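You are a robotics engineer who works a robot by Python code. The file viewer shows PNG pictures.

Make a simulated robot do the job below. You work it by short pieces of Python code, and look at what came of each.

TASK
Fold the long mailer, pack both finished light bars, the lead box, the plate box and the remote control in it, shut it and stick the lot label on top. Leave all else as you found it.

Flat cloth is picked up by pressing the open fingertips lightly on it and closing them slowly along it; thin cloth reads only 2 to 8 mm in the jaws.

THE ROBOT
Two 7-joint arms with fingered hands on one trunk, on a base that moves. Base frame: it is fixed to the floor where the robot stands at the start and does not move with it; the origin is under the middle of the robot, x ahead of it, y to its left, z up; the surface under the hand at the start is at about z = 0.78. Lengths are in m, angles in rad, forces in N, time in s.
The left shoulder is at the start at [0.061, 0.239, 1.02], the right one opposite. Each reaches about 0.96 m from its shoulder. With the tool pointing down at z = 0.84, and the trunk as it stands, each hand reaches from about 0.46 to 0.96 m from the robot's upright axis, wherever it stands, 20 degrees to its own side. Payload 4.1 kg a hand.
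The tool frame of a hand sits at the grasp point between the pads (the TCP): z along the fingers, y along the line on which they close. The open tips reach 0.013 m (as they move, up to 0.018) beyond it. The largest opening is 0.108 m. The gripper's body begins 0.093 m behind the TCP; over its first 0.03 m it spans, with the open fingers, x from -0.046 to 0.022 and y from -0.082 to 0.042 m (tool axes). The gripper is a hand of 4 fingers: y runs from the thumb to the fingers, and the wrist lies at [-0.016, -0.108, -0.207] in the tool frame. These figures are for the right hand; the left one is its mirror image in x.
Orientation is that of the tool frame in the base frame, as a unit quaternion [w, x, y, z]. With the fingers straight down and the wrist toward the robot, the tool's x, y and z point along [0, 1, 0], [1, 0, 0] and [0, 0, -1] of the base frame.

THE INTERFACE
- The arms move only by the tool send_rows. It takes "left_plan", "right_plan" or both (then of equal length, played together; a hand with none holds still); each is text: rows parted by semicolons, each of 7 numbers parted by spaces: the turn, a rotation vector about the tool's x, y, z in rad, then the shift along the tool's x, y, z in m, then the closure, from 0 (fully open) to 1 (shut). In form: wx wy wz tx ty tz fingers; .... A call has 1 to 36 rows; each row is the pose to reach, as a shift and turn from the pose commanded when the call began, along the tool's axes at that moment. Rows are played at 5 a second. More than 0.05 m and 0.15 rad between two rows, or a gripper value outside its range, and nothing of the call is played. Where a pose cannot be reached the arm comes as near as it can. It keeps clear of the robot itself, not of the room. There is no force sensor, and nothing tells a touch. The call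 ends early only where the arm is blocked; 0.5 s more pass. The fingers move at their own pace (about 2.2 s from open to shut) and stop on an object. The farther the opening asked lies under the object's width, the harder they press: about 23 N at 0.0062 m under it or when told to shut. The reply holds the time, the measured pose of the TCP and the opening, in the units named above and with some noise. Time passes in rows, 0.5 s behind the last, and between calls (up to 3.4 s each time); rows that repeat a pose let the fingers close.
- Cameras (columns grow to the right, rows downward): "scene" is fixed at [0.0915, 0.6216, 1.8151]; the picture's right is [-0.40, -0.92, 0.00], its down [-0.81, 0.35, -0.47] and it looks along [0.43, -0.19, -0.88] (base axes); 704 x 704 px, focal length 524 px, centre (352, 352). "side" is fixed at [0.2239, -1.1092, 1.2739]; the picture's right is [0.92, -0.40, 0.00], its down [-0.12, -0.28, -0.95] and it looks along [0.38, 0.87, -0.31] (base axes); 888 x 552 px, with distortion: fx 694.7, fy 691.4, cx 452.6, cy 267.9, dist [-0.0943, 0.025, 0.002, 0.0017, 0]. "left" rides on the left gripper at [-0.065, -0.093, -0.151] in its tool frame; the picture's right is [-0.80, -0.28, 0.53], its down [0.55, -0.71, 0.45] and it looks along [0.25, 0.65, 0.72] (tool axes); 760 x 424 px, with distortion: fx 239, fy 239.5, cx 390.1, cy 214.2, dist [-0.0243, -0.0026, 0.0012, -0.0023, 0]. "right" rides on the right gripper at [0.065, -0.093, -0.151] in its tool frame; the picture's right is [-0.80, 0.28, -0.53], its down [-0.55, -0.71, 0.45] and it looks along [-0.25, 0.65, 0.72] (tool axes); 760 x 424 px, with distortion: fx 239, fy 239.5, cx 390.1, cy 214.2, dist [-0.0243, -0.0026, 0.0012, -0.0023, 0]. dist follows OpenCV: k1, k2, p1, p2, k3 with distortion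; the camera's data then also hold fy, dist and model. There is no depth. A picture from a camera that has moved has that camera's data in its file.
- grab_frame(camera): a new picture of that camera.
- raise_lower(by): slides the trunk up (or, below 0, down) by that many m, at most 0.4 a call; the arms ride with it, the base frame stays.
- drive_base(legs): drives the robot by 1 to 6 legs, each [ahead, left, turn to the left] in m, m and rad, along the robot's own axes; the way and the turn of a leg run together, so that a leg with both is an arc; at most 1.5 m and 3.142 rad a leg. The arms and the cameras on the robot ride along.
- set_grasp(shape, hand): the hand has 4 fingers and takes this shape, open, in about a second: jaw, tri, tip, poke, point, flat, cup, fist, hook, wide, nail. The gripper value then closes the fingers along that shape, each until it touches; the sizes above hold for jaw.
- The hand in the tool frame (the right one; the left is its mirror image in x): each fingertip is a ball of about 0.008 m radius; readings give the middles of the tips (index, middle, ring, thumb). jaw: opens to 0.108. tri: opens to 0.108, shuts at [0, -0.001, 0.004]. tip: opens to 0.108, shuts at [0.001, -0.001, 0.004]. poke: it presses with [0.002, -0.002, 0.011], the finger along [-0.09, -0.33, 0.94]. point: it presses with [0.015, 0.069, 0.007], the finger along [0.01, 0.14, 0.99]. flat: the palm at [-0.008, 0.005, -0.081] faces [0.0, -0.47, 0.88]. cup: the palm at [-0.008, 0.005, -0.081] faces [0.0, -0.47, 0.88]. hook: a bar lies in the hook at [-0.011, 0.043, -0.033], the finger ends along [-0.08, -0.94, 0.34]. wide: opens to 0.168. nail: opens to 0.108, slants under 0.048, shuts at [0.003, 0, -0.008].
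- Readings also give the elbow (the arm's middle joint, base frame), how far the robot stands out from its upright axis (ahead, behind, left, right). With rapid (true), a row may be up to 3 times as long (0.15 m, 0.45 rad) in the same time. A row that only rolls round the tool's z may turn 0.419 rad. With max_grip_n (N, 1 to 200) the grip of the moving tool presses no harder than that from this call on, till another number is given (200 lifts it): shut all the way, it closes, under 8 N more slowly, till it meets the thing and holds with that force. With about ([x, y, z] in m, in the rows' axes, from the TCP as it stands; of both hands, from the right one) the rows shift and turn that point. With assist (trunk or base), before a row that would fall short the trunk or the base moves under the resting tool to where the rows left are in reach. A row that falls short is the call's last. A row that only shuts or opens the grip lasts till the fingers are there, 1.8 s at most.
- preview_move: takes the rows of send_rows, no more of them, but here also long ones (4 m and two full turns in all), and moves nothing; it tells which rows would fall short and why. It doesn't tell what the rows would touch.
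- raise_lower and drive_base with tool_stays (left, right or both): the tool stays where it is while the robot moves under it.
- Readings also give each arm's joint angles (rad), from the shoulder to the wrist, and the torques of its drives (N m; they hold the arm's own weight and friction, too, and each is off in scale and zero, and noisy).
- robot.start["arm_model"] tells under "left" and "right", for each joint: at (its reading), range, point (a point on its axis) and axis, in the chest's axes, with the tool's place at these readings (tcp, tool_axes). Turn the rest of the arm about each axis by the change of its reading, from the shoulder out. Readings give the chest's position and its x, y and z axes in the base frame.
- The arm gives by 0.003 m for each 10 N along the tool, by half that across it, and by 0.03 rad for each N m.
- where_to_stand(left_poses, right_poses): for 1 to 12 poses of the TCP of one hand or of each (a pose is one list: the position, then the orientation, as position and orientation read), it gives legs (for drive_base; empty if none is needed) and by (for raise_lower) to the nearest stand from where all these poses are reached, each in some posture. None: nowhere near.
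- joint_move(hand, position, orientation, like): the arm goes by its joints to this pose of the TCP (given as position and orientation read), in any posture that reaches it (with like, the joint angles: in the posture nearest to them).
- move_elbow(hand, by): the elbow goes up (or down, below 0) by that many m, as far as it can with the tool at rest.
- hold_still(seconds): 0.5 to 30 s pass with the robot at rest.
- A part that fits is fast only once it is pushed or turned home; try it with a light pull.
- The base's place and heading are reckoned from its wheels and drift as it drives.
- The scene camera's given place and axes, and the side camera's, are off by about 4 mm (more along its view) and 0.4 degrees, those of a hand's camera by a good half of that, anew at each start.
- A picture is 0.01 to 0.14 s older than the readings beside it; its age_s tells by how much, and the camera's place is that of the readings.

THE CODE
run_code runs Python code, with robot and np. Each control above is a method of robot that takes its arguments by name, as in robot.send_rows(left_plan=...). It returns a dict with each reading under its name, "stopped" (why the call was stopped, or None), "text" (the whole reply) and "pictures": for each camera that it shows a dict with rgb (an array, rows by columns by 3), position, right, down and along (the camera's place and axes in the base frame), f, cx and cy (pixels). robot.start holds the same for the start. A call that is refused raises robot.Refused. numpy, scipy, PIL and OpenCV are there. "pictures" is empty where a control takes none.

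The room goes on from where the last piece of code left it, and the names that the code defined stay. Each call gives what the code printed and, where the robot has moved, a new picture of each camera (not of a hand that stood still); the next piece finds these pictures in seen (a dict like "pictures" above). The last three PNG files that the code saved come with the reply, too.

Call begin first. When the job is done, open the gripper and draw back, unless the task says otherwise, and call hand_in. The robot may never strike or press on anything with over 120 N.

Request:
begin()

```text
The code runs in /workdir/runs/start0.
time_s: 0.0
left_position: [0.3691, 0.5648, 0.9993]
left_orientation: [0.0, 0.707, 0.707, -0.001]
left_finger_gap: 0.1079
left_shape: jaw
left_fingertips: [[-0.0089, 0.0612, 0.0046], [0.0105, 0.0621, 0.0036], [0.0283, 0.0623, 0.0005], [0.0069, -0.0608, 0.002]]
left_joint angles: [-0.435, 1.363, 1.154, 2.232, 1.627, -1.655, 0.398]
left_joint torques: [3.43, 16.13, 7.68, -1.97, -0.9, 0.72, -0.06]
left_elbow: [0.0044, 0.6165, 0.9755]
right_position: [0.6011, 0.1074, 1.0735]
right_orientation: [-0.001, 0.707, 0.707, -0.001]
right_finger_gap: 0.1073
right_shape: jaw
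right_fingertips: [[0.0092, 0.0616, 0.0045], [-0.01, 0.0614, 0.0044], [-0.0282, 0.0619, -0.0001], [-0.0072, -0.0609, 0.0021]]
right_joint angles: [2.018, 0.525, -1.216, 1.321, -1.74, 1.597, -1.918]
right_joint torques: [19.31, 6.33, 9.01, -2.72, -0.06, -0.51, -0.04]
right_elbow: [0.4267, -0.2335, 1.2282]
trunk travel left (down, up): [-0.525, 0.415]
robot x, y, heading: [0.002, 0.0018, -0.0]
stands out: [0.683, 0.289, 0.686, 0.312]
chest position: [0.0028, 0.0029, 1.0184]
chest axes: [[1.0, 0.0, -0.0029], [0.0, 1.0, -0.0024], [0.0029, 0.0024, 1.0]]
at 0 s; pictures: scene, right, left, side
```

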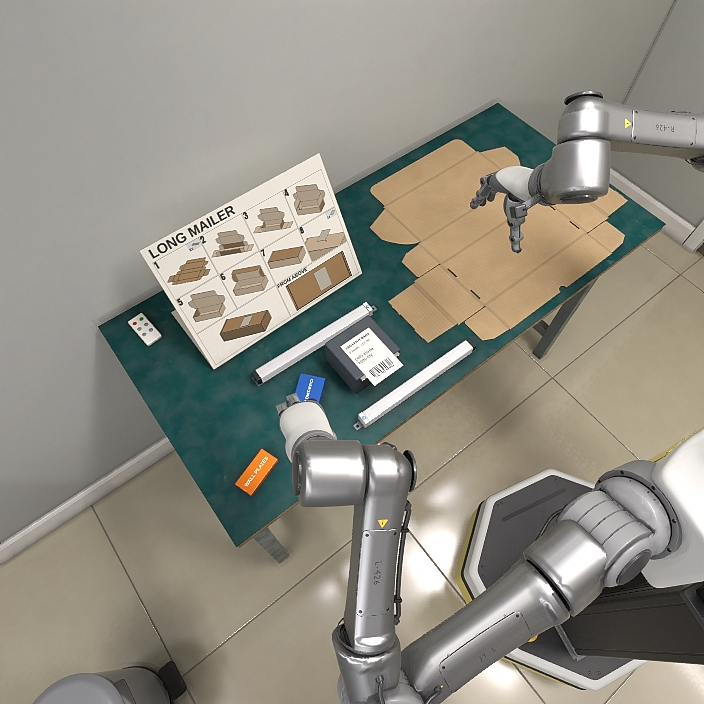

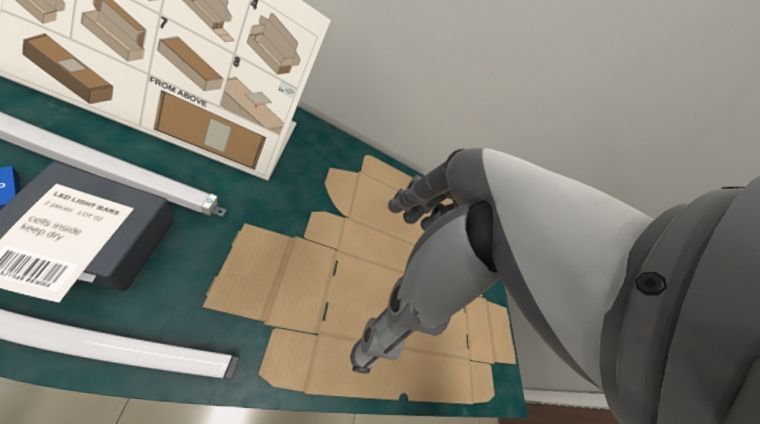

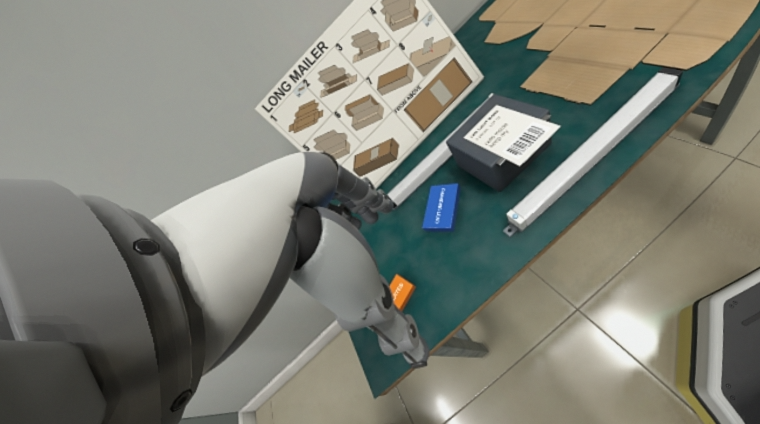

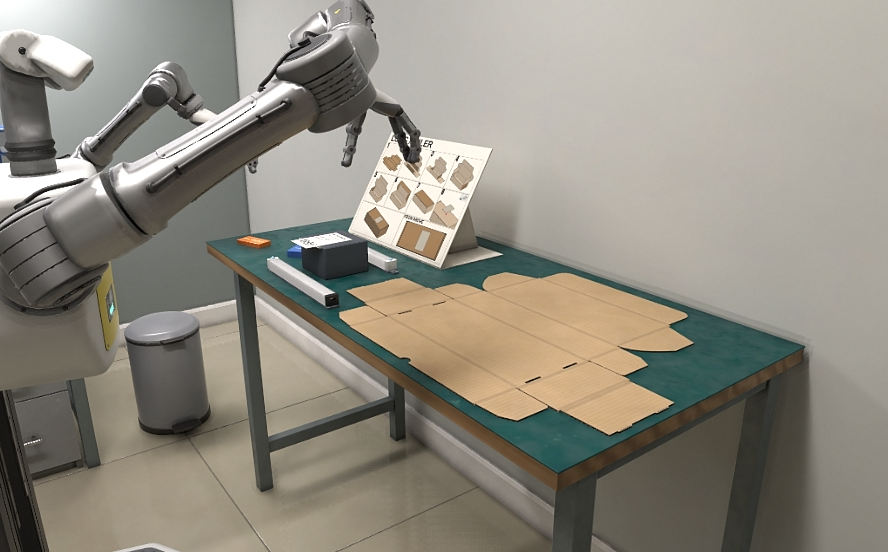

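```python
import numpy as np, cv2
from PIL import Image
S=robot.start
print(S.keys())
P=S['pictures']
for k,v in P.items():
    print(k,{a:(b if a!='rgb' else b.shape) for a,b in v.items()})
    Image.fromarray(v['rgb']).save(f'start_{k}.png')
def crop(img,x0,y0,x1,y1,s,name):
    im=Image.fromarray(img[y0:y1,x0:x1]).resize((int((x1-x0)*s),int((y1-y0)*s)),Image.LANCZOS); im.save(name)
crop(P['scene']['rgb'],130,140,380,380,5,'a.png')
crop(P['scene']['rgb'],350,90,680,370,4,'b.png')
crop(P['side']['rgb'],320,230,720,460,3.5,'c.png')
print(S['arm_model'])
print(S['text'])
```

```text
dict_keys(['stopped', 'text', 'time_s', 'left_position', 'left_orientation', 'left_finger_gap', 'left_shape', 'left_fingertips', 'left_joint angles', 'left_joint torques', 'left_elbow', 'right_position', 'right_orientation', 'right_finger_gap', 'right_shape', 'right_fingertips', 'right_joint angles', 'right_joint torques', 'right_elbow', 'trunk travel left (down, up)', 'robot x, y, heading', 'stands out', 'chest position', 'chest axes', 'pictures', 'arm_model'])
scene {'position': array([0.0915, 0.6216, 1.8151]), 'right': array([-0.4023, -0.9155,  0.    ]), 'down': array([-0.8061,  0.3543, -0.4739]), 'along': array([ 0.4339, -0.1907, -0.8806]), 'f': 524.4, 'cx': 352.0, 'cy': 352.0, 'age_s': 0.032, 'rgb': (704, 704, 3)}
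right {'position': array([0.5089, 0.1731, 1.2256]), 'right': array([ 0.2841, -0.7973,  0.5325]), 'down': array([-0.7061, -0.5497, -0.4463]), 'along': array([ 0.6486, -0.2492, -0.7192]), 'f': 239.0, 'cx': 390.1, 'cy': 214.2, 'fy': 239.5, 'dist': array([-0.0243, -0.0026,  0.0012, -0.0023,  0.    ]), 'model': 'radial', 'age_s': 0.045, 'rgb': (424, 760, 3)}
left {'position': array([0.2778, 0.5013, 1.1502]), 'right': array([-0.2841, -0.7983, -0.5312]), 'down': array([-0.7055,  0.5492, -0.448 ]), 'along': array([ 0.6493,  0.2475, -0.7192]), 'f': 239.0, 'cx': 390.1, 'cy': 214.2, 'fy': 239.5, 'dist': array([-0.0243, -0.0026,  0.0012, -0.0023,  0.    ]), 'model': 'radial', 'age_s': 0.041, 'rgb': (424, 760, 3)}
side {'position': array([ 0.2239, -1.1092,  1.2739]), 'right': array([ 0.9175, -0.3977,  0.    ]), 'down': array([-0.1225, -0.2825, -0.9514]), 'along': array([ 0.3784,  0.8729, -0.3079]), 'f': 694.7, 'cx': 452.6, 'cy': 267.9, 'fy': 691.4, 'dist': array([-0.0943,  0.025 ,  0.002 ,  0.0017,  0.    ]), 'model': 'radial', 'age_s': 0.048, 'rgb': (552, 888, 3)}
{'left': {'at': [-0.43511, 1.36328, 1.15296, 2.23263, 1.627, -1.65492, 0.39811], 'range': [[-1.15192, 2.96706], [-0.40143, 2.56563], [-2.56563, 2.56563], [0.03491, 2.51327], [-2.86234, 2.86234], [-2.00713, 2.00713], [-3.00197, 3.00197]], 'point': [[0.0671, 0.1632, 0.0009], [0.0579, 0.2362, 0.003], [0.0344, 0.3471, -0.0155], [0.0018, 0.614, -0.0378], [0.0822, 0.602, 0.0367], [0.2549, 0.5747, 0.1918], [0.2882, 0.5749, 0.148]], 'axis': [[0.0009, -0.9546, -0.2978], [0.908, 0.1255, -0.3997], [0.2044, -0.9655, 0.1611], [0.6814, 0.0222, -0.7316], [-0.68, 0.3888, -0.6216], [-0.3085, -0.9208, -0.2385], [-0.6056, -0.0032, 0.7957]], 'slides': [False, False, False, False, False, False, False], 'tcp': [0.3641, 0.5594, -0.0147], 'tool_axes':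 [[0.0, 1.0, 0.004], [1.0, 0.0, 0.0048], [0.0048, 0.004, -1.0]]}, 'right': {'at': [2.01778, 0.52552, -1.2158, 1.32052, -1.73992, 1.59785, -1.91864], 'range': [[-1.15192, 2.96706], [-0.40143, 2.56563], [-2.56563, 2.56563], [0.03491, 2.51327], [-2.86234, 2.86234], [-2.00713, 2.00713], [-3.00197, 3.00197]], 'point': [[0.0671, -0.1681, 0.0001], [0.0866, -0.2326, 0.0297], [0.1874, -0.243, 0.0838], [0.4238, -0.2359, 0.2138], [0.4772, -0.1472, 0.2517], [0.4856, 0.0859, 0.2666], [0.5189, 0.0861, 0.2229]], 'axis': [[-0.0008, -0.9561, 0.2932], [0.4347, -0.2644, -0.8609], [0.8776, -0.0903, 0.4709], [-0.4779, -0.0859, 0.8742], [0.2546, 0.9389, 0.2315], [-0.7482, 0.3429, -0.568], [0.6055, 0.0032, -0.7958]], 'slides': [False, False, False, False, False, False, False], 'tcp': [0.5948, 0.103, 0.0602], 'tool_axes': [[-0.0001, 1.0, 0.0039], [1.0, 0.0001, 0.0047], [0.0047, 0.0039, -1.0]]}}
time_s: 0.0
left_position: [0.3691, 0.5648, 0.9993]
left_orientation: [0.0, 0.707, 0.707, -0.001]
left_finger_gap: 0.1079
left_shape: jaw
left_fingertips: [[-0.0089, 0.0612, 0.0046], [0.0105, 0.0621, 0.0036], [0.0283, 0.0623, 0.0005], [0.0069, -0.0608, 0.002]]
left_joint angles: [-0.435, 1.363, 1.154, 2.232, 1.627, -1.655, 0.398]
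left_joint torques: [3.43, 16.13, 7.68, -1.97, -0.9, 0.72, -0.06]
left_elbow: [0.0044, 0.6165, 0.9755]
right_position: [0.6011, 0.1074, 1.0735]
right_orientation: [-0.001, 0.707, 0.707, -0.001]
right_finger_gap: 0.1073
right_shape: jaw
right_fingertips: [[0.0092, 0.0616, 0.0045], [-0.01, 0.0614, 0.0044], [-0.0282, 0.0619, -0.0001], [-0.0072, -0.0609, 0.0021]]
right_joint angles: [2.018, 0.525, -1.216, 1.321, -1.74, 1.597, -1.918]
right_joint torques: [19.31, 6.33, 9.01, -2.72, -0.06, -0.51, -0.04]
right_elbow: [0.4267, -0.2335, 1.2282]
trunk travel left (down, up): [-0.525, 0.415]
robot x, y, heading: [0.002, 0.0018, -0.0]
stands out: [0.683, 0.289, 0.686, 0.312]
chest position: [0.0028, 0.0029, 1.0184]
chest axes: [[1.0, 0.0, -0.0029], [0.0, 1.0, -0.0024], [0.0029, 0.0024, 1.0]]
at 0 s; pictures: a.png, b.png, c.png
```

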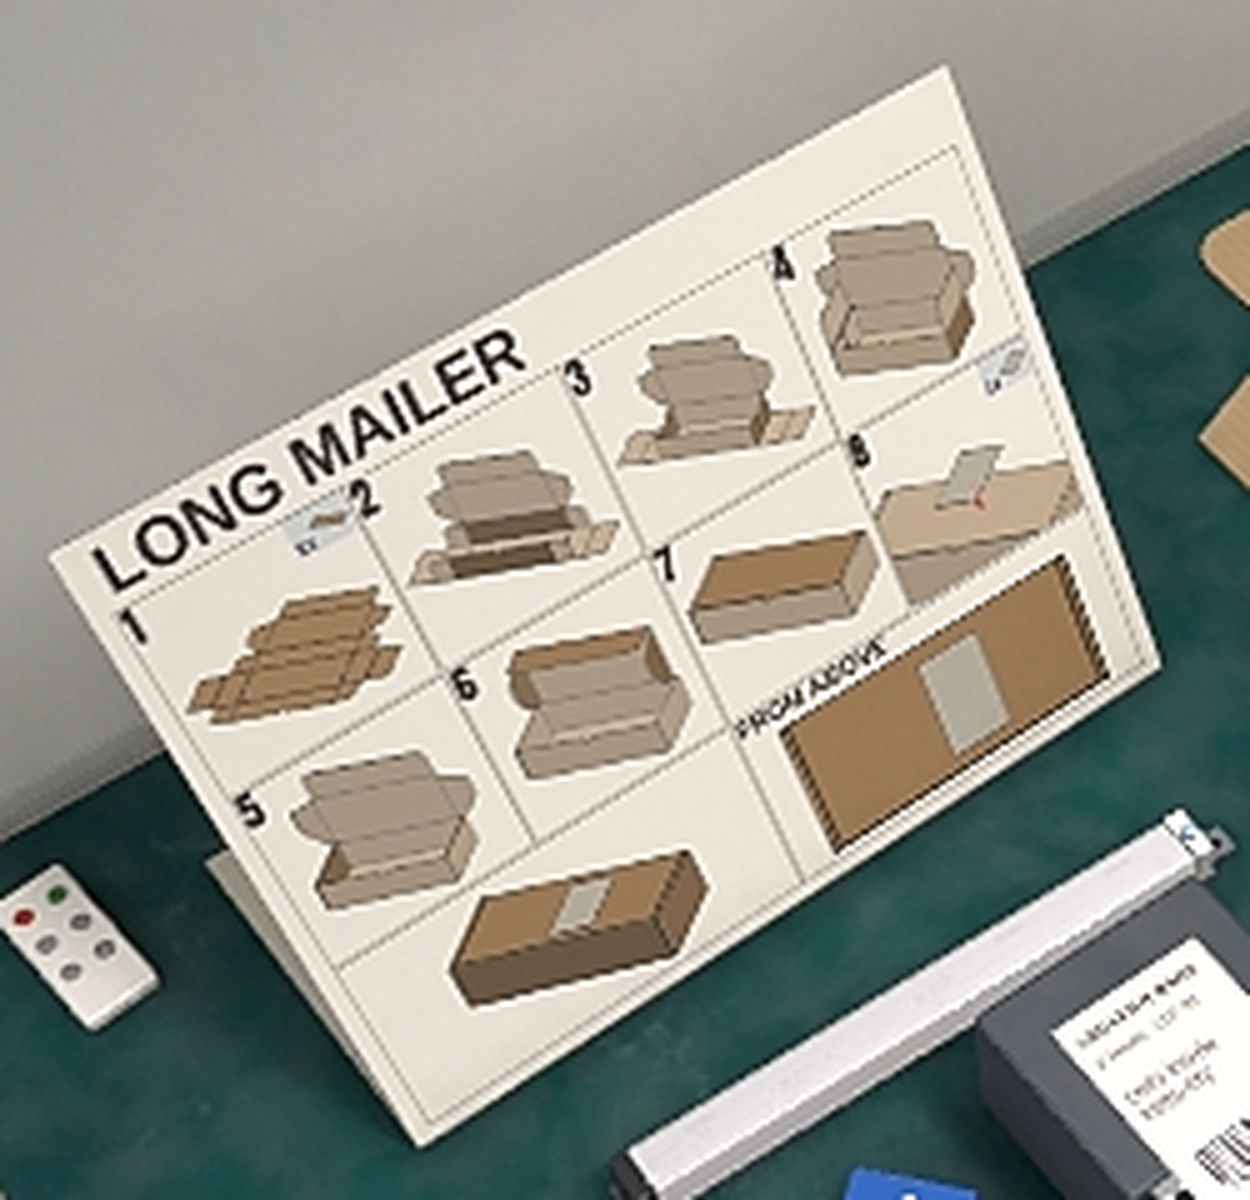

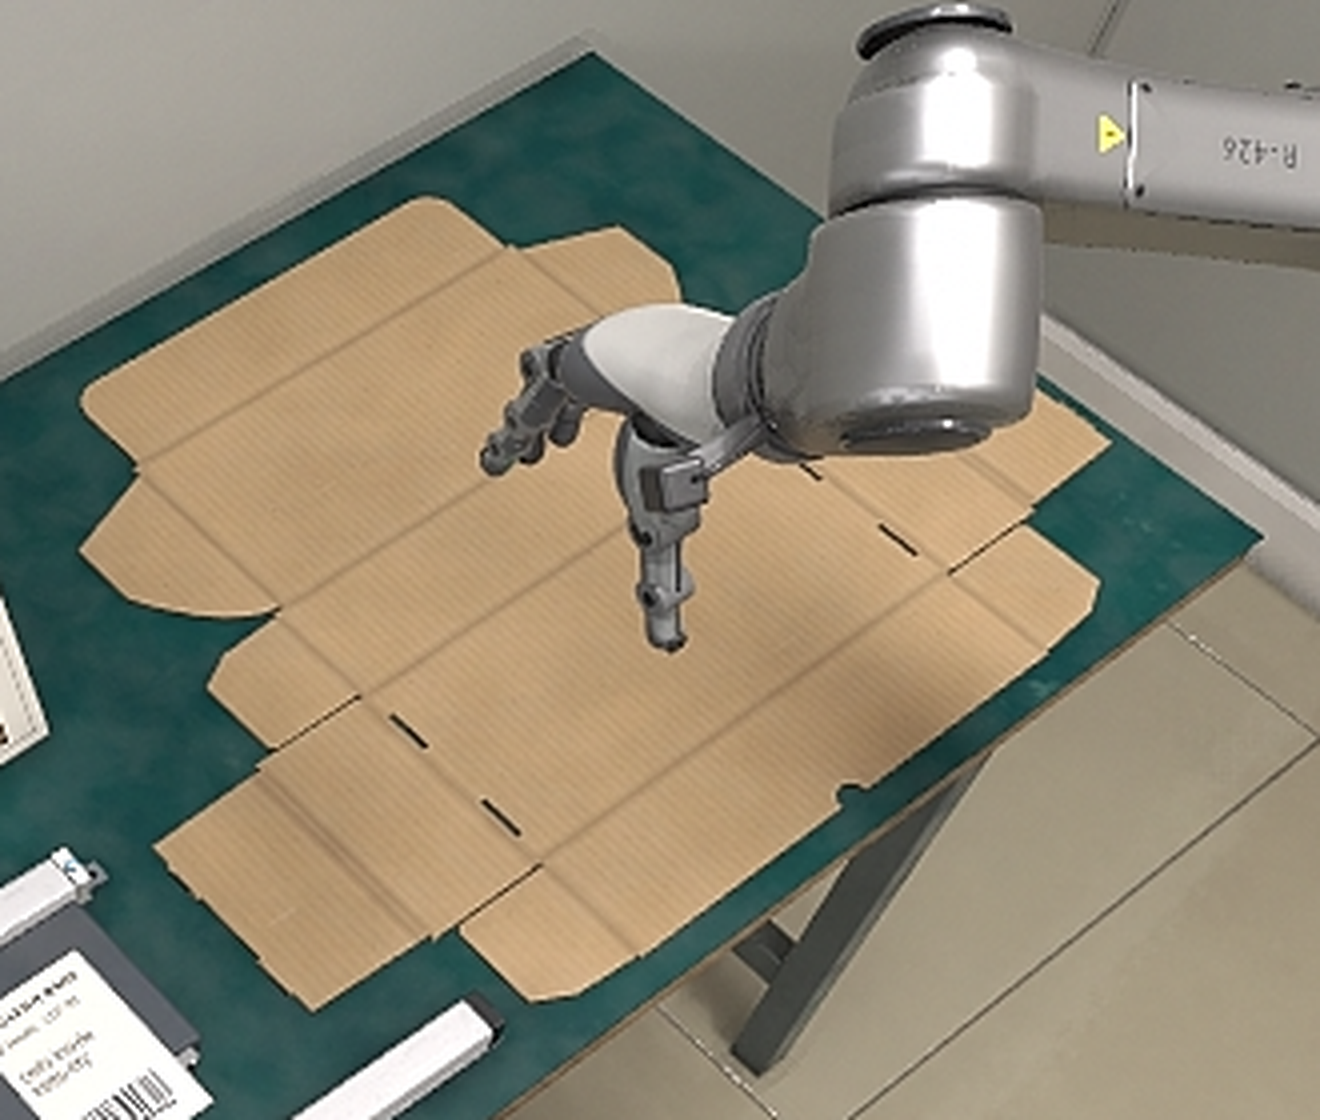

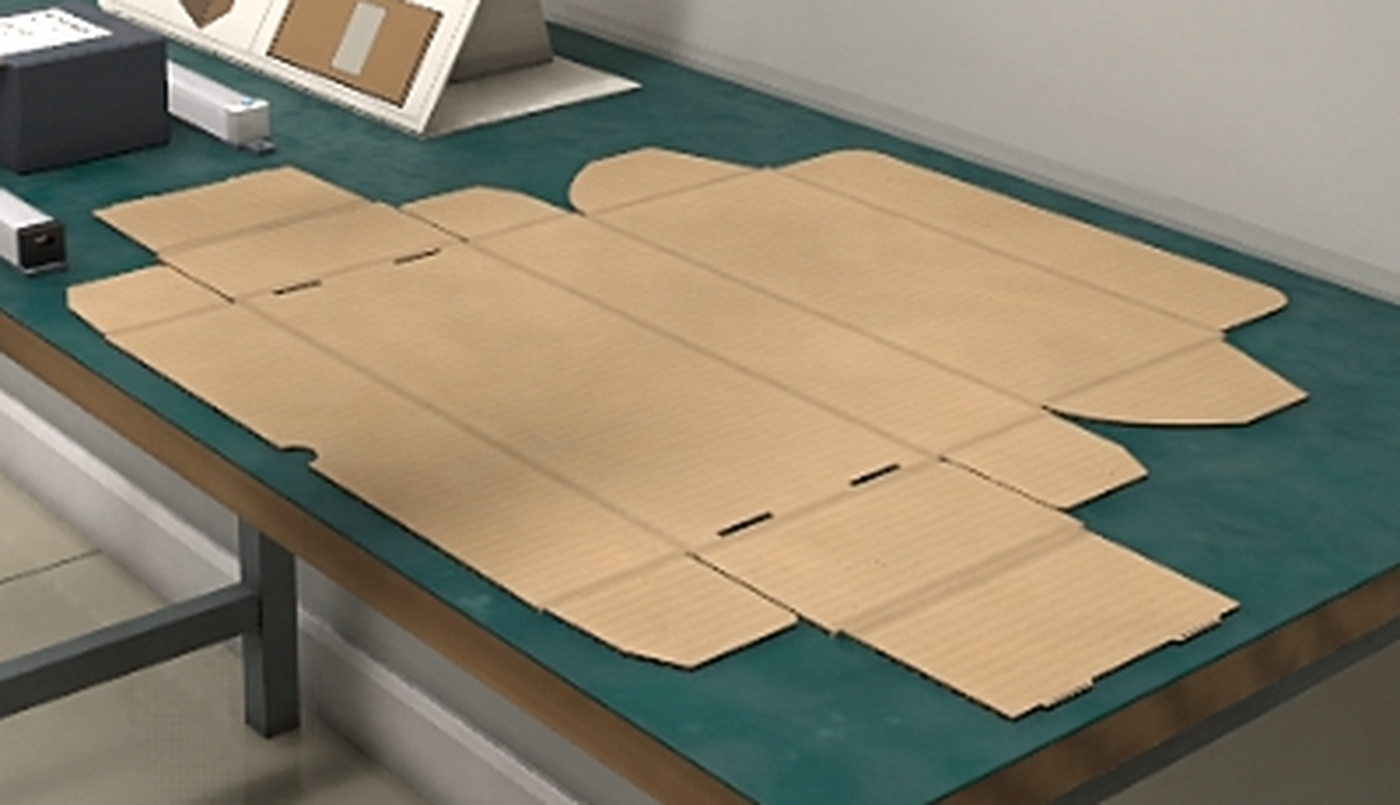

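```python
from scipy.spatial.transform import Rotation as Rot
from scipy.optimize import least_squares
np.set_printoptions(precision=4,suppress=True,linewidth=150)
def camR(c): return np.array([c['right'],c['down'],c['along']],float)
def proj(c,Pw):
    Pw=np.atleast_2d(np.asarray(Pw,float))
    q=(Pw-np.asarray(c['position']))@camR(c).T
    x=q[:,0]/q[:,2]; y=q[:,1]/q[:,2]
    d=c.get('dist')
    if d is not None:
        k1,k2,p1,p2,k3=d; r2=x*x+y*y
        rad=1+k1*r2+k2*r2*r2+k3*r2**3
        x,y=x*rad+2*p1*x*y+p2*(r2+2*x*x), y*rad+p1*(r2+2*y*y)+2*p2*x*y
    return np.stack([c['f']*x+c['cx'],c.get('fy',c['f'])*y+c['cy']],1)
def ray(c,u,v):
    x=(u-c['cx'])/c['f']; y=(v-c['cy'])/c.get('fy',c['f'])
    d=c.get('dist')
    if d is not None:
        k1,k2,p1,p2,k3=d; x0,y0=x,y
        for _ in range(30):
            r2=x*x+y*y; rad=1+k1*r2+k2*r2*r2+k3*r2**3
            x=(x0-2*p1*x*y-p2*(r2+2*x*x))/rad; y=(y0-p1*(r2+2*y*y)-2*p2*x*y)/rad
    r=np.array([x,y,1.])@camR(c); return r/np.linalg.norm(r)
def onz(c,u,v,z):
    r=ray(c,u,v); p=np.asarray(c['position']); return p+r*(z-p[2])/r[2]
def tri(obs):
    A=np.zeros((3,3)); b=np.zeros(3)
    for c,u,v in obs:
        r=ray(c,u,v); M=np.eye(3)-np.outer(r,r); A+=M; b+=M@np.asarray(c['position'])
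    p=np.linalg.solve(A,b)
    return p,[np.linalg.norm(np.cross(p-np.asarray(c['position']),ray(c,u,v))) for c,u,v in obs]
def ortho(c,z,x0,x1,y0,y1,ppm=1500,name=None,grid=0.05):
    # picture: up = +x, left = +y
    H=int((x1-x0)*ppm); W=int((y1-y0)*ppm)
    X=x1-(np.arange(H)+.5)/ppm; Y=y1-(np.arange(W)+.5)/ppm
    XX,YY=np.meshgrid(X,Y,indexing='ij')
    Pw=np.stack([XX.ravel(),YY.ravel(),np.full(H*W,z)],1)
    uv=proj(c,Pw).astype(np.float32)
    bad=((Pw-np.asarray(c['position']))@np.asarray(c['along']))<0.02
    uv[bad]=-10
    im=cv2.remap(c['rgb'],uv[:,0].reshape(H,W)-0.0,uv[:,1].reshape(H,W)-0.0,cv2.INTER_CUBIC)
    im=np.ascontiguousarray(im)
    if grid:
        ov=im.copy()
        for x in np.arange(np.ceil(x0/grid)*grid,x1,grid):
            r=int((x1-x)*ppm); cv2.line(ov,(0,r),(W,r),(255,255,0),1); cv2.putText(im,f'{x:.2f}',(2,r-2),0,0.45,(255,0,0),1)
        for y in np.arange(np.ceil(y0/grid)*grid,y1,grid):
            r=int((y1-y)*ppm); cv2.line(ov,(r,0),(r,H),(255,255,0),1); cv2.putText(im,f'{y:.2f}',(r+2,12),0,0.45,(255,0,0),1)
        im=cv2.addWeighted(ov,0.3,im,0.7,0)
    if name: Image.fromarray(im).save(name)
    return im
sc=P['scene']; sd=P['side']
# common points
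pairs={'tableNR':((664,224),(557,473)),'tableFR':((498,103),(804,346)),'tableNL':((236,546),(207,241)),
 'flapL_near':((350+315/4,90+1010/4),(320+94/3.5,230+214/3.5)),'flapL_far':((350+153/4,90+847/4),(320+290/3.5,230+167/3.5)),
 'flapR_near':((350+1110/4,90+441/4),(320+1012/3.5,230+716/3.5)),'dustR':((350+618/4,90+227/4),(320+1308/3.5,230+395/3.5)),
 'dustL':((350+79/4,90+550/4),(320+650/3.5,230+148/3.5))}
for k,(a,b) in pairs.items(): print(k,tri([(sc,*a),(sd,*b)]))
ortho(sc,0.782,0.3,1.1,-0.5,1.0,1000,'a.png');
ortho(sd,0.782,0.3,1.1,-0.5,0.4,1400,'b.png');
```

```text
tableNR (array([ 0.6259, -0.4972,  0.7752]), [np.float64(0.0021481872878781785), np.float64(0.00214818728787828)])
tableFR (array([ 1.2151, -0.3559,  0.7758]), [np.float64(0.004536554299427015), np.float64(0.004536554299426417)])
tableNL (array([0.3174, 0.7618, 0.7804]), [np.float64(0.0056377803613892104), np.float64(0.005637780361389322)])
flapL_near (array([0.5587, 0.2277, 0.7804]), [np.float64(0.00442239820597628), np.float64(0.004422398205976095)])
flapL_far (array([0.6956, 0.2635, 0.7801]), [np.float64(0.004444403336345807), np.float64(0.0044444033363458865)])
flapR_near (array([ 0.7292, -0.4579,  0.7807]), [np.float64(0.003070316485760979), np.float64(0.0030703164857609168)])
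dustR (array([ 1.0402, -0.27  ,  0.779 ]), [np.float64(0.004626851386651081), np.float64(0.004626851386651256)])
dustL (array([0.9216, 0.2075, 0.7796]), [np.float64(0.004377492914140931), np.float64(0.0043774929141406575)])
at 0 s; pictures: a.png, b.png
```

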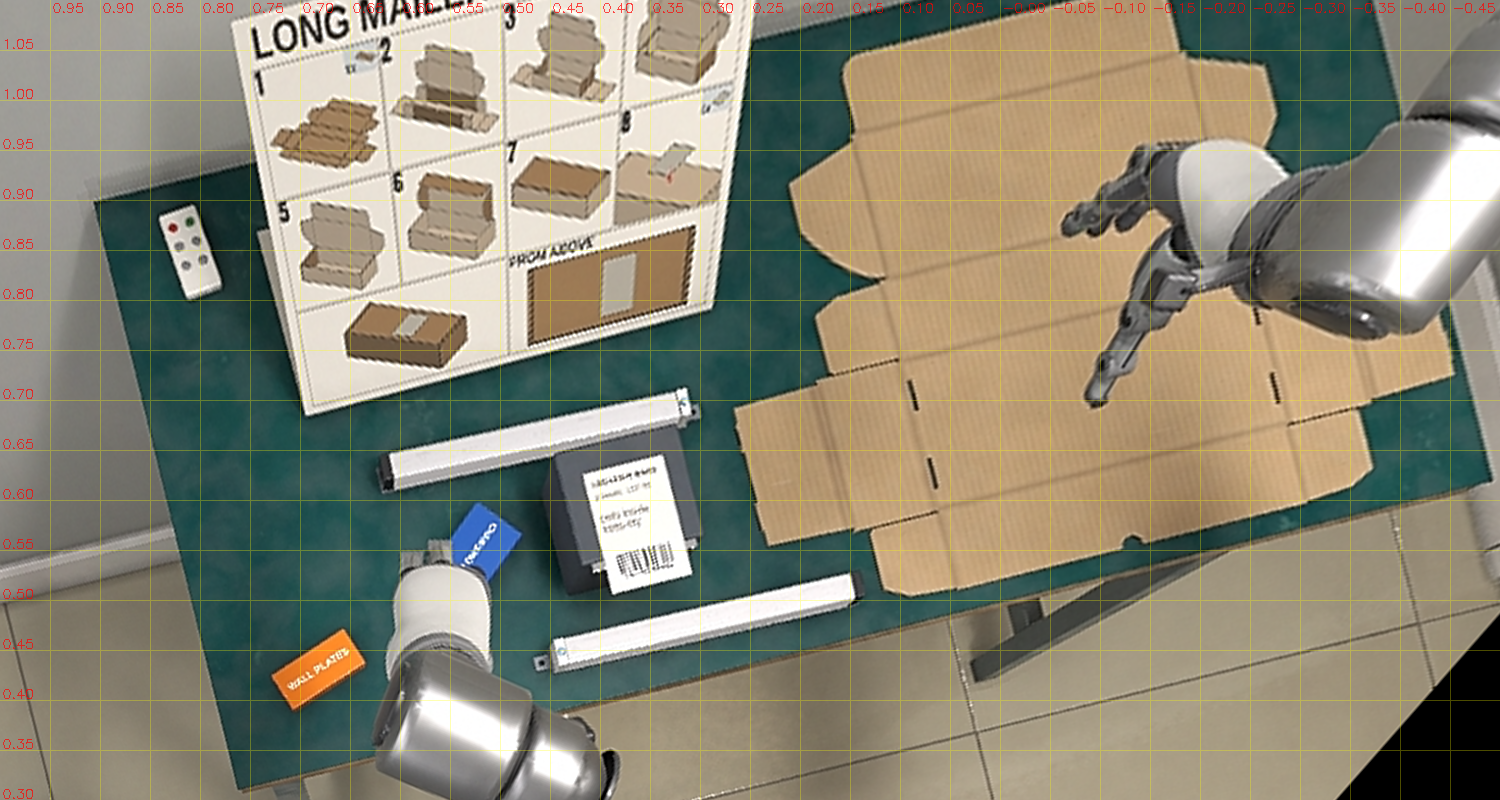

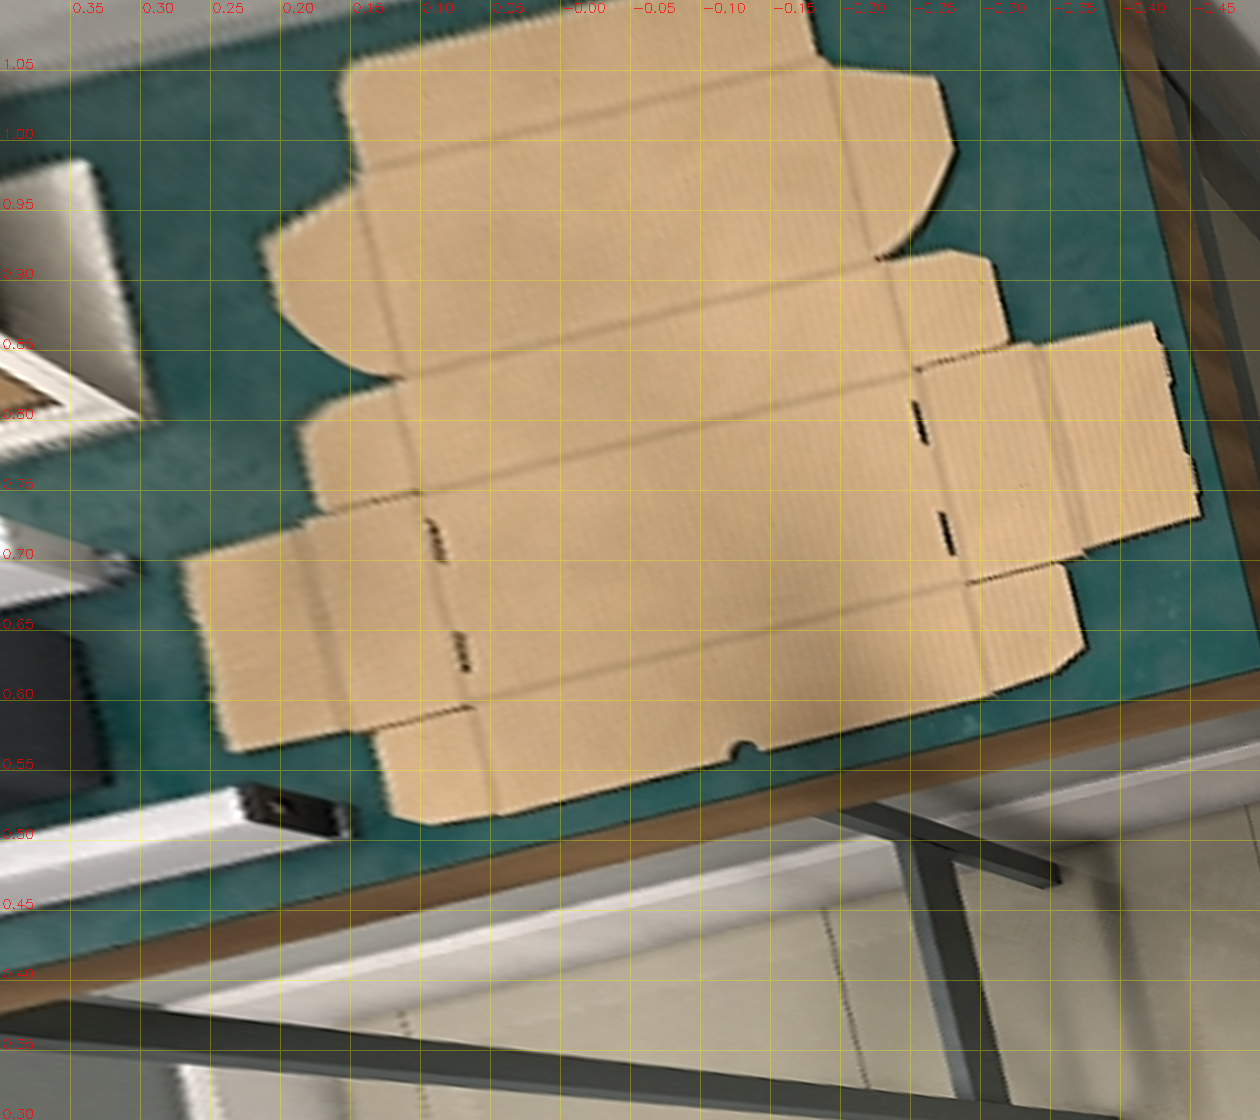

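```python
import time
lib=r'''
import numpy as np, cv2
from PIL import Image
from scipy.spatial.transform import Rotation as Rot, Slerp
def q2R(q): return Rot.from_quat([q[1],q[2],q[3],q[0]]).as_matrix()
def R2q(R):
    q=Rot.from_matrix(R).as_quat(); return [float(q[3]),float(q[0]),float(q[1]),float(q[2])]
def rv(v): return Rot.from_rotvec(np.asarray(v,float)).as_matrix()
def Rx(a): return rv([a,0,0])
def Ry(a): return rv([0,a,0])
def Rz(a): return rv([0,0,a])
def ang(A,B): return np.linalg.norm(Rot.from_matrix(A.T@B).as_rotvec())
D=np.deg2rad
RDOWN=np.array([[0,1,0],[1,0,0],[0,0,-1.]]).T
def A(*a): return np.array(a,float)
'''
exec(lib)
last=dict(S)
def meas(h,r=None):
    r=r or last
    return np.array(r[h+'_position'],float),q2R(r[h+'_orientation'])
cmd={h:meas(h) for h in('left','right')}
grip={'left':0.,'right':0.}
def upd(r):
    global last
    last=r; return r
def sync(*hs):
    for h in hs or ('left','right'): cmd[h]=meas(h)
def interp(a,b,n):
    (p0,R0),(p1,R1)=a,b
    w=Rot.from_matrix(R0.T@R1).as_rotvec()
    return [(p0+(p1-p0)*(i+1)/n,R0@rv(w*(i+1)/n)) for i in range(n)]
def nsteps(a,b,v,w): return max(1,int(np.ceil(np.linalg.norm(b[0]-a[0])/v-1e-6)),int(np.ceil(ang(a[1],b[1])/w-1e-6)))
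def fmt(h,rows):
    p0,R0=cmd[h]; out=[]
    for p,R,g in rows:
        w=Rot.from_matrix(R0.T@R).as_rotvec(); t=R0.T@(p-p0)
        out.append(' '.join(f'{x:.5f}' for x in (*w,*t))+f' {g:.4f}')
    return '; '.join(out)
def play(plans,**kw):
    # plans: {hand:[(p,R,g),...]} in the base frame
    n=max(len(v) for v in plans.values())
    plans={h:v+[v[-1]]*(n-len(v)) for h,v in plans.items()}
    i=0
    while i<n:
        j=min(n,i+36)
        while j>i+1 and any(ang(cmd[h][1],v[k][1])>2.8 for h,v in plans.items() for k in range(i,j)): j-=1
        r=upd(robot.send_rows(**{h+'_plan':fmt(h,v[i:j]) for h,v in plans.items()},**kw))
        if r['stopped']:
            print('STOPPED:',r['stopped']); sync(*plans.keys())
            for h,v in plans.items(): grip[h]=v[j-1][2]
            return False
        for h,v in plans.items(): cmd[h]=(v[j-1][0].copy(),v[j-1][1].copy()); grip[h]=v[j-1][2]
        i=j
    return True
print(onz(sc,690,228,0.03),onz(sc,640,195,0.08),onz(sc,10,555,0.03))
TH=0.2403
for p in (onz(sc,690,228,0.03),onz(sc,640,195,0.08),onz(sc,10,555,0.03)): print(Rz(-TH)@p)
r=robot.preview_move(left_plan='0 0 0 0 0.1 -0.05 0'); print(r['text'])
```

```text
[ 0.9398 -1.3865  0.03  ] [ 1.1585 -1.2564  0.08  ] [0.7361 1.5334 0.03  ]
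[ 0.5828 -1.5703  0.03  ]
[ 0.8262 -1.496   0.08  ]
[1.0799 1.3142 0.03  ]
every row is in reach
left fingertips at the last pose, as now bent (base frame): [[0.53, 0.554, 1.045], [0.531, 0.573, 1.045], [0.531, 0.591, 1.049], [0.408, 0.57, 1.047]]
at 0 s; pictures: scene, side
```

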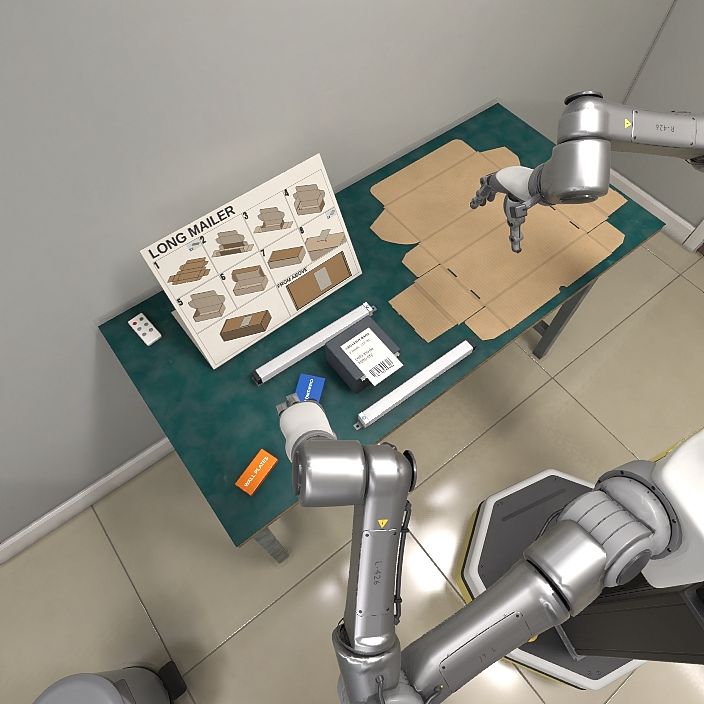

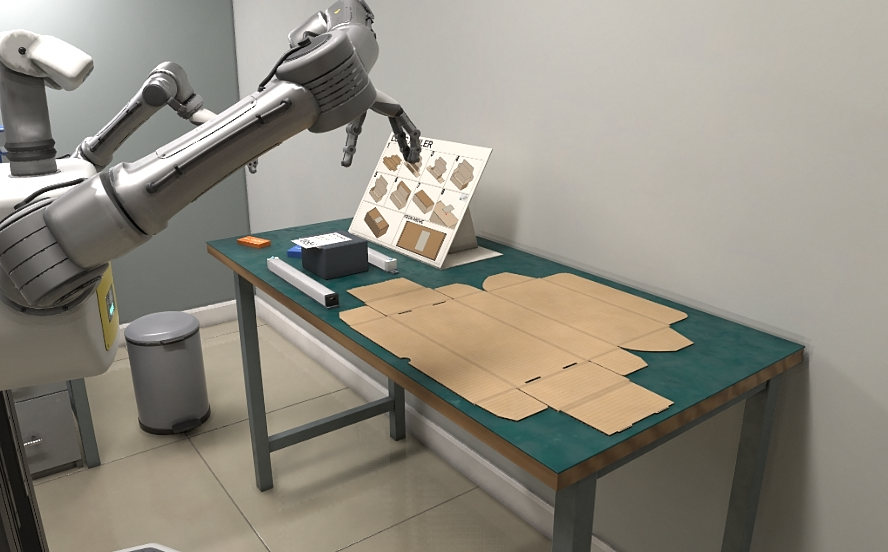

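```python
def mv(left=None,right=None,gl=None,gr=None,v=0.04,w=0.12,hold=0,**kw):
    # left/right: pose (p,R) or list of poses (way points), base frame
    plans={}
    T={h:(t if isinstance(t,list) else [t]) for h,t in (('left',left),('right',right)) if t is not None}
    G={'left':gl,'right':gr}
    for h in G:
        if G[h] is not None and h not in T: T[h]=[cmd[h]]
    m=max(len(t) for t in T.values())
    T={h:t+[t[-1]]*(m-len(t)) for h,t in T.items()}
    cur={h:cmd[h] for h in T}
    for h in T: plans[h]=[]
    for k in range(m):
        tg={h:(np.asarray(T[h][k][0],float) if T[h][k][0] is not None else cur[h][0], T[h][k][1] if T[h][k][1] is not None else cur[h][1]) for h in T}
        n=max(nsteps(cur[h],tg[h],v,w) for h in T)
        for h in T:
            g=grip[h] if G[h] is None else G[h]
            plans[h]+=[(p,R,g) for p,R in interp(cur[h],tg[h],n)]; cur[h]=tg[h]
    for h in T: plans[h]+=[plans[h][-1]]*hold
    ok=play(plans,**kw)
    for h in T:
        p,R=meas(h); e=p-cmd[h][0]
        print(h,'at',p,'err mm',np.round(e*1000,1),'ang',round(ang(R,cmd[h][1]),3),'gap',last[h+'_finger_gap'])
    return ok
def pic(cam):
    r=robot.grab_frame(camera=cam); return r['pictures'][cam]
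ok=mv(left=(A(0.66,0.70,1.08),Rz(0.35)@RDOWN))
print(last['text'])
```

```text
left at [0.661  0.6965 1.0801] err mm [ 1.  -3.5  0.1] ang 0.005 gap 0.1077
time_s: 3.1
left_position: [0.661, 0.6965, 1.0801]
left_orientation: [0.002, 0.575, 0.819, 0.0]
left_finger_gap: 0.1077
left_shape: jaw
left_fingertips: [[-0.0089, 0.0612, 0.0046], [0.0105, 0.0621, 0.0036], [0.0283, 0.0623, 0.0005], [0.0069, -0.0608, 0.002]]
left_joint angles: [-1.016, 2.496, 0.812, 0.714, 2.257, -1.07, 0.04]
left_joint torques: [17.69, 3.86, 4.51, -6.57, -0.83, 0.8, -0.04]
left_elbow: [0.27, 0.4868, 1.2173]
right_position: [0.6008, 0.1073, 1.0736]
right_orientation: [-0.001, 0.707, 0.707, -0.001]
right_finger_gap: 0.1073
right_shape: jaw
right_fingertips: [[0.0092, 0.0616, 0.0045], [-0.01, 0.0614, 0.0044], [-0.0282, 0.0619, -0.0001], [-0.0072, -0.0609, 0.0021]]
right_joint angles: [2.021, 0.525, -1.215, 1.323, -1.738, 1.6, -1.916]
right_joint torques: [18.75, 5.57, 9.13, -2.52, 0.03, -0.58, -0.16]
right_elbow: [0.4285, -0.2345, 1.2338]
left joints allow a turn about the tool's z of: [0.175, -0.873]
trunk travel left (down, up): [-0.525, 0.415]
robot x, y, heading: [0.002, 0.0018, -0.0]
stands out: [0.738, 0.289, 0.759, 0.312]
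chest position: [0.0045, 0.0028, 1.0174]
chest axes: [[1.0, -0.0001, -0.004], [0.0001, 1.0, -0.0023], [0.004, 0.0023, 1.0]]
at 3 s; pictures: scene, left, side
```

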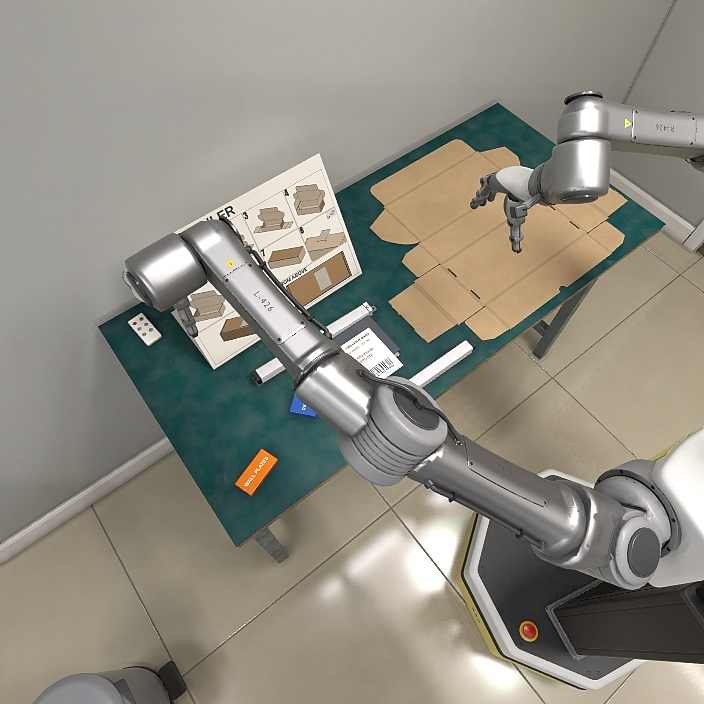

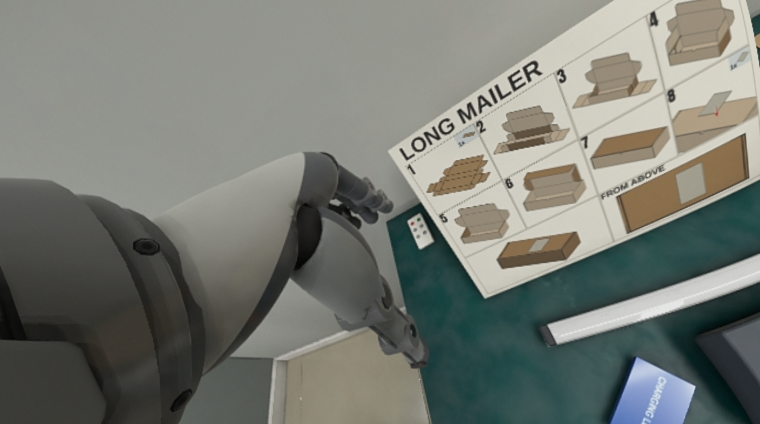

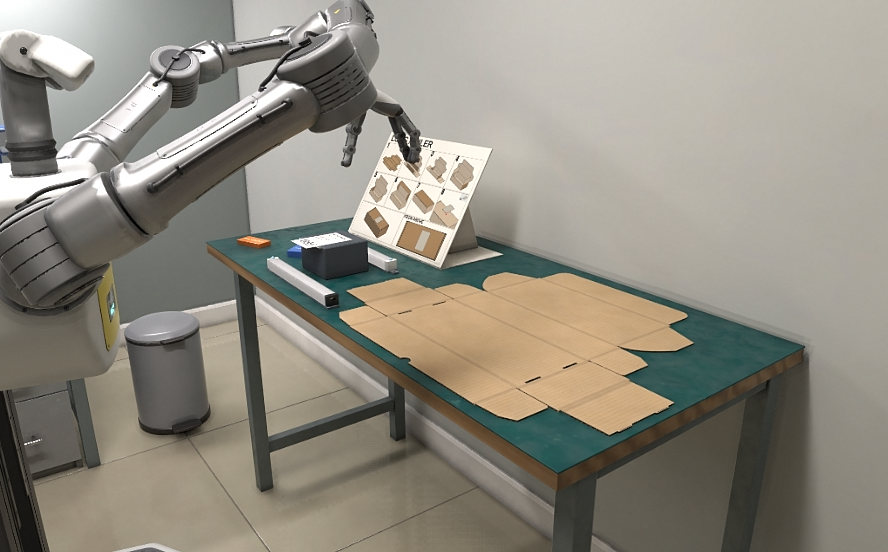

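```python
AM=S['arm_model']
def chest(r=None):
    r=r or last
    C=np.array(r['chest axes'],float).T
    U,_,Vt=np.linalg.svd(C); return np.array(r['chest position'],float),U@Vt
_AM={h:dict(at=np.array(AM[h]['at']),pt=np.array(AM[h]['point']),ax=np.array([np.array(a)/np.linalg.norm(a) for a in AM[h]['axis']]),rng=np.array(AM[h]['range']),tcp=np.array(AM[h]['tcp']),R=np.array(AM[h]['tool_axes']).T) for h in('left','right')}
def rod(k,a):
    K=np.array([[0,-k[2],k[1]],[k[2],0,-k[0]],[-k[1],k[0],0]]); return np.eye(3)+np.sin(a)*K+(1-np.cos(a))*K@K
def fk(h,q,ch=None):
    m=_AM[h]; cp,cR=ch or chest()
    R=cR.copy(); t=cp.copy(); pts=[]; axs=[]
    for i in range(7):
        pts.append(R@m['pt'][i]+t); axs.append(R@m['ax'][i])
        Ri=rod(m['ax'][i],q[i]-m['at'][i])
        t=R@(m['pt'][i]-Ri@m['pt'][i])+t; R=R@Ri
    return R@m['tcp']+t,R@m['R'],np.array(pts),np.array(axs)
def jac(h,q,ch=None):
    p,R,pts,axs=fk(h,q,ch)
    return np.vstack([np.cross(axs,p-pts).T,axs.T]),p,R,pts
def ik(h,p,R,q0,ch=None,it=100,margin=0.06,mid=0.0):
    m=_AM[h]; q=np.array(q0,float); lo=m['rng'][:,0]+margin; hi=m['rng'][:,1]-margin; c=(lo+hi)/2; hw=(hi-lo)/2
    for k in range(it):
        J,pp,RR,_=jac(h,q,ch)
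        e=np.r_[p-pp,0.3*Rot.from_matrix(R@RR.T).as_rotvec()]; J[3:]*=0.3
        if np.linalg.norm(e)<2e-4 and (mid==0 or k>25): break
        free=np.ones(7)
        for _ in range(3):
            Jf=J*free; Ji=Jf.T@np.linalg.inv(Jf@Jf.T+2e-4*np.eye(6)); dq=Ji@e
            if mid and k<it-20:
                g=-((q-c)/hw)**5*mid; dq=dq+(np.diag(free)-Ji@Jf)@g
            blk=((q<=lo+1e-6)&(dq<0))|((q>=hi-1e-6)&(dq>0))
            if not (blk&(free>0)).any(): break
            free[blk]=0
        n=np.abs(dq).max()
        if n>0.3: dq*=0.3/n
        q=np.clip(q+dq,lo,hi)
    pp,RR,pts,_=fk(h,q,ch)
    return q,np.linalg.norm(p-pp),ang(R,RR)
for h in('left','right'):
    p,R,pts,ax=fk(h,last[h+'_joint angles']); print(p-meas(h)[0],ang(R,meas(h)[1])); print(pts)
    print('in tool',(pts-p)@R, ax[4:]@R)
mv(left=(A(0.66,0.64,0.99),Rz(0.30)@RDOWN))
c=pic('left'); crop(c['rgb'],360,0,760,330,3.5,'a.png')
```

```text
[-0.0017 -0.0028  0.0039] 0.002749063986465004
[[0.0716 0.166  1.0177]
 [0.0531 0.2366 1.0275]
 [0.1103 0.3151 1.0889]
 [0.271  0.488  1.2196]
 [0.3601 0.542  1.2556]
 [0.5511 0.6721 1.2904]
 [0.5824 0.6834 1.2466]]
in tool [[-0.2958 -0.7327  0.0636]
 [-0.2232 -0.726   0.0536]
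 [-0.169  -0.6452 -0.0074]
 [-0.0614 -0.4346 -0.1374]
 [-0.0411 -0.3323 -0.173 ]
 [ 0.0161 -0.1082 -0.207 ]
 [ 0.0162 -0.0751 -0.163 ]] [[ 0.0351 -0.989   0.1441]
 [-0.9992 -0.032   0.0241]
 [-0.     -0.6018 -0.7987]]
[-0.0032 -0.0006  0.0026] 0.004546589524680501
[[ 0.0716 -0.1653  1.0176]
 [ 0.0912 -0.2297  1.0473]
 [ 0.192  -0.2399  1.1014]
 [ 0.4286 -0.2321  1.2311]
 [ 0.4816 -0.1431  1.2687]
 [ 0.4891  0.0901  1.283 ]
 [ 0.5222  0.0902  1.2392]]
in tool [[-0.2716 -0.5264  0.0575]
 [-0.336  -0.5068  0.0277]
 [-0.3461 -0.4059 -0.0262]
 [-0.3385 -0.1692 -0.1556]
 [-0.2495 -0.1159 -0.193 ]
 [-0.0163 -0.1082 -0.207 ]
 [-0.0163 -0.0751 -0.1631]] [[ 0.9406  0.2525 -0.2269]
 [ 0.3383 -0.7515  0.5664]
 [ 0.      0.6018  0.7987]]
left at [0.6613 0.6387 0.9903] err mm [ 1.3 -1.3  0.3] ang 0.006 gap 0.1077
at 5 s; pictures: scene, left, side, a.png
```

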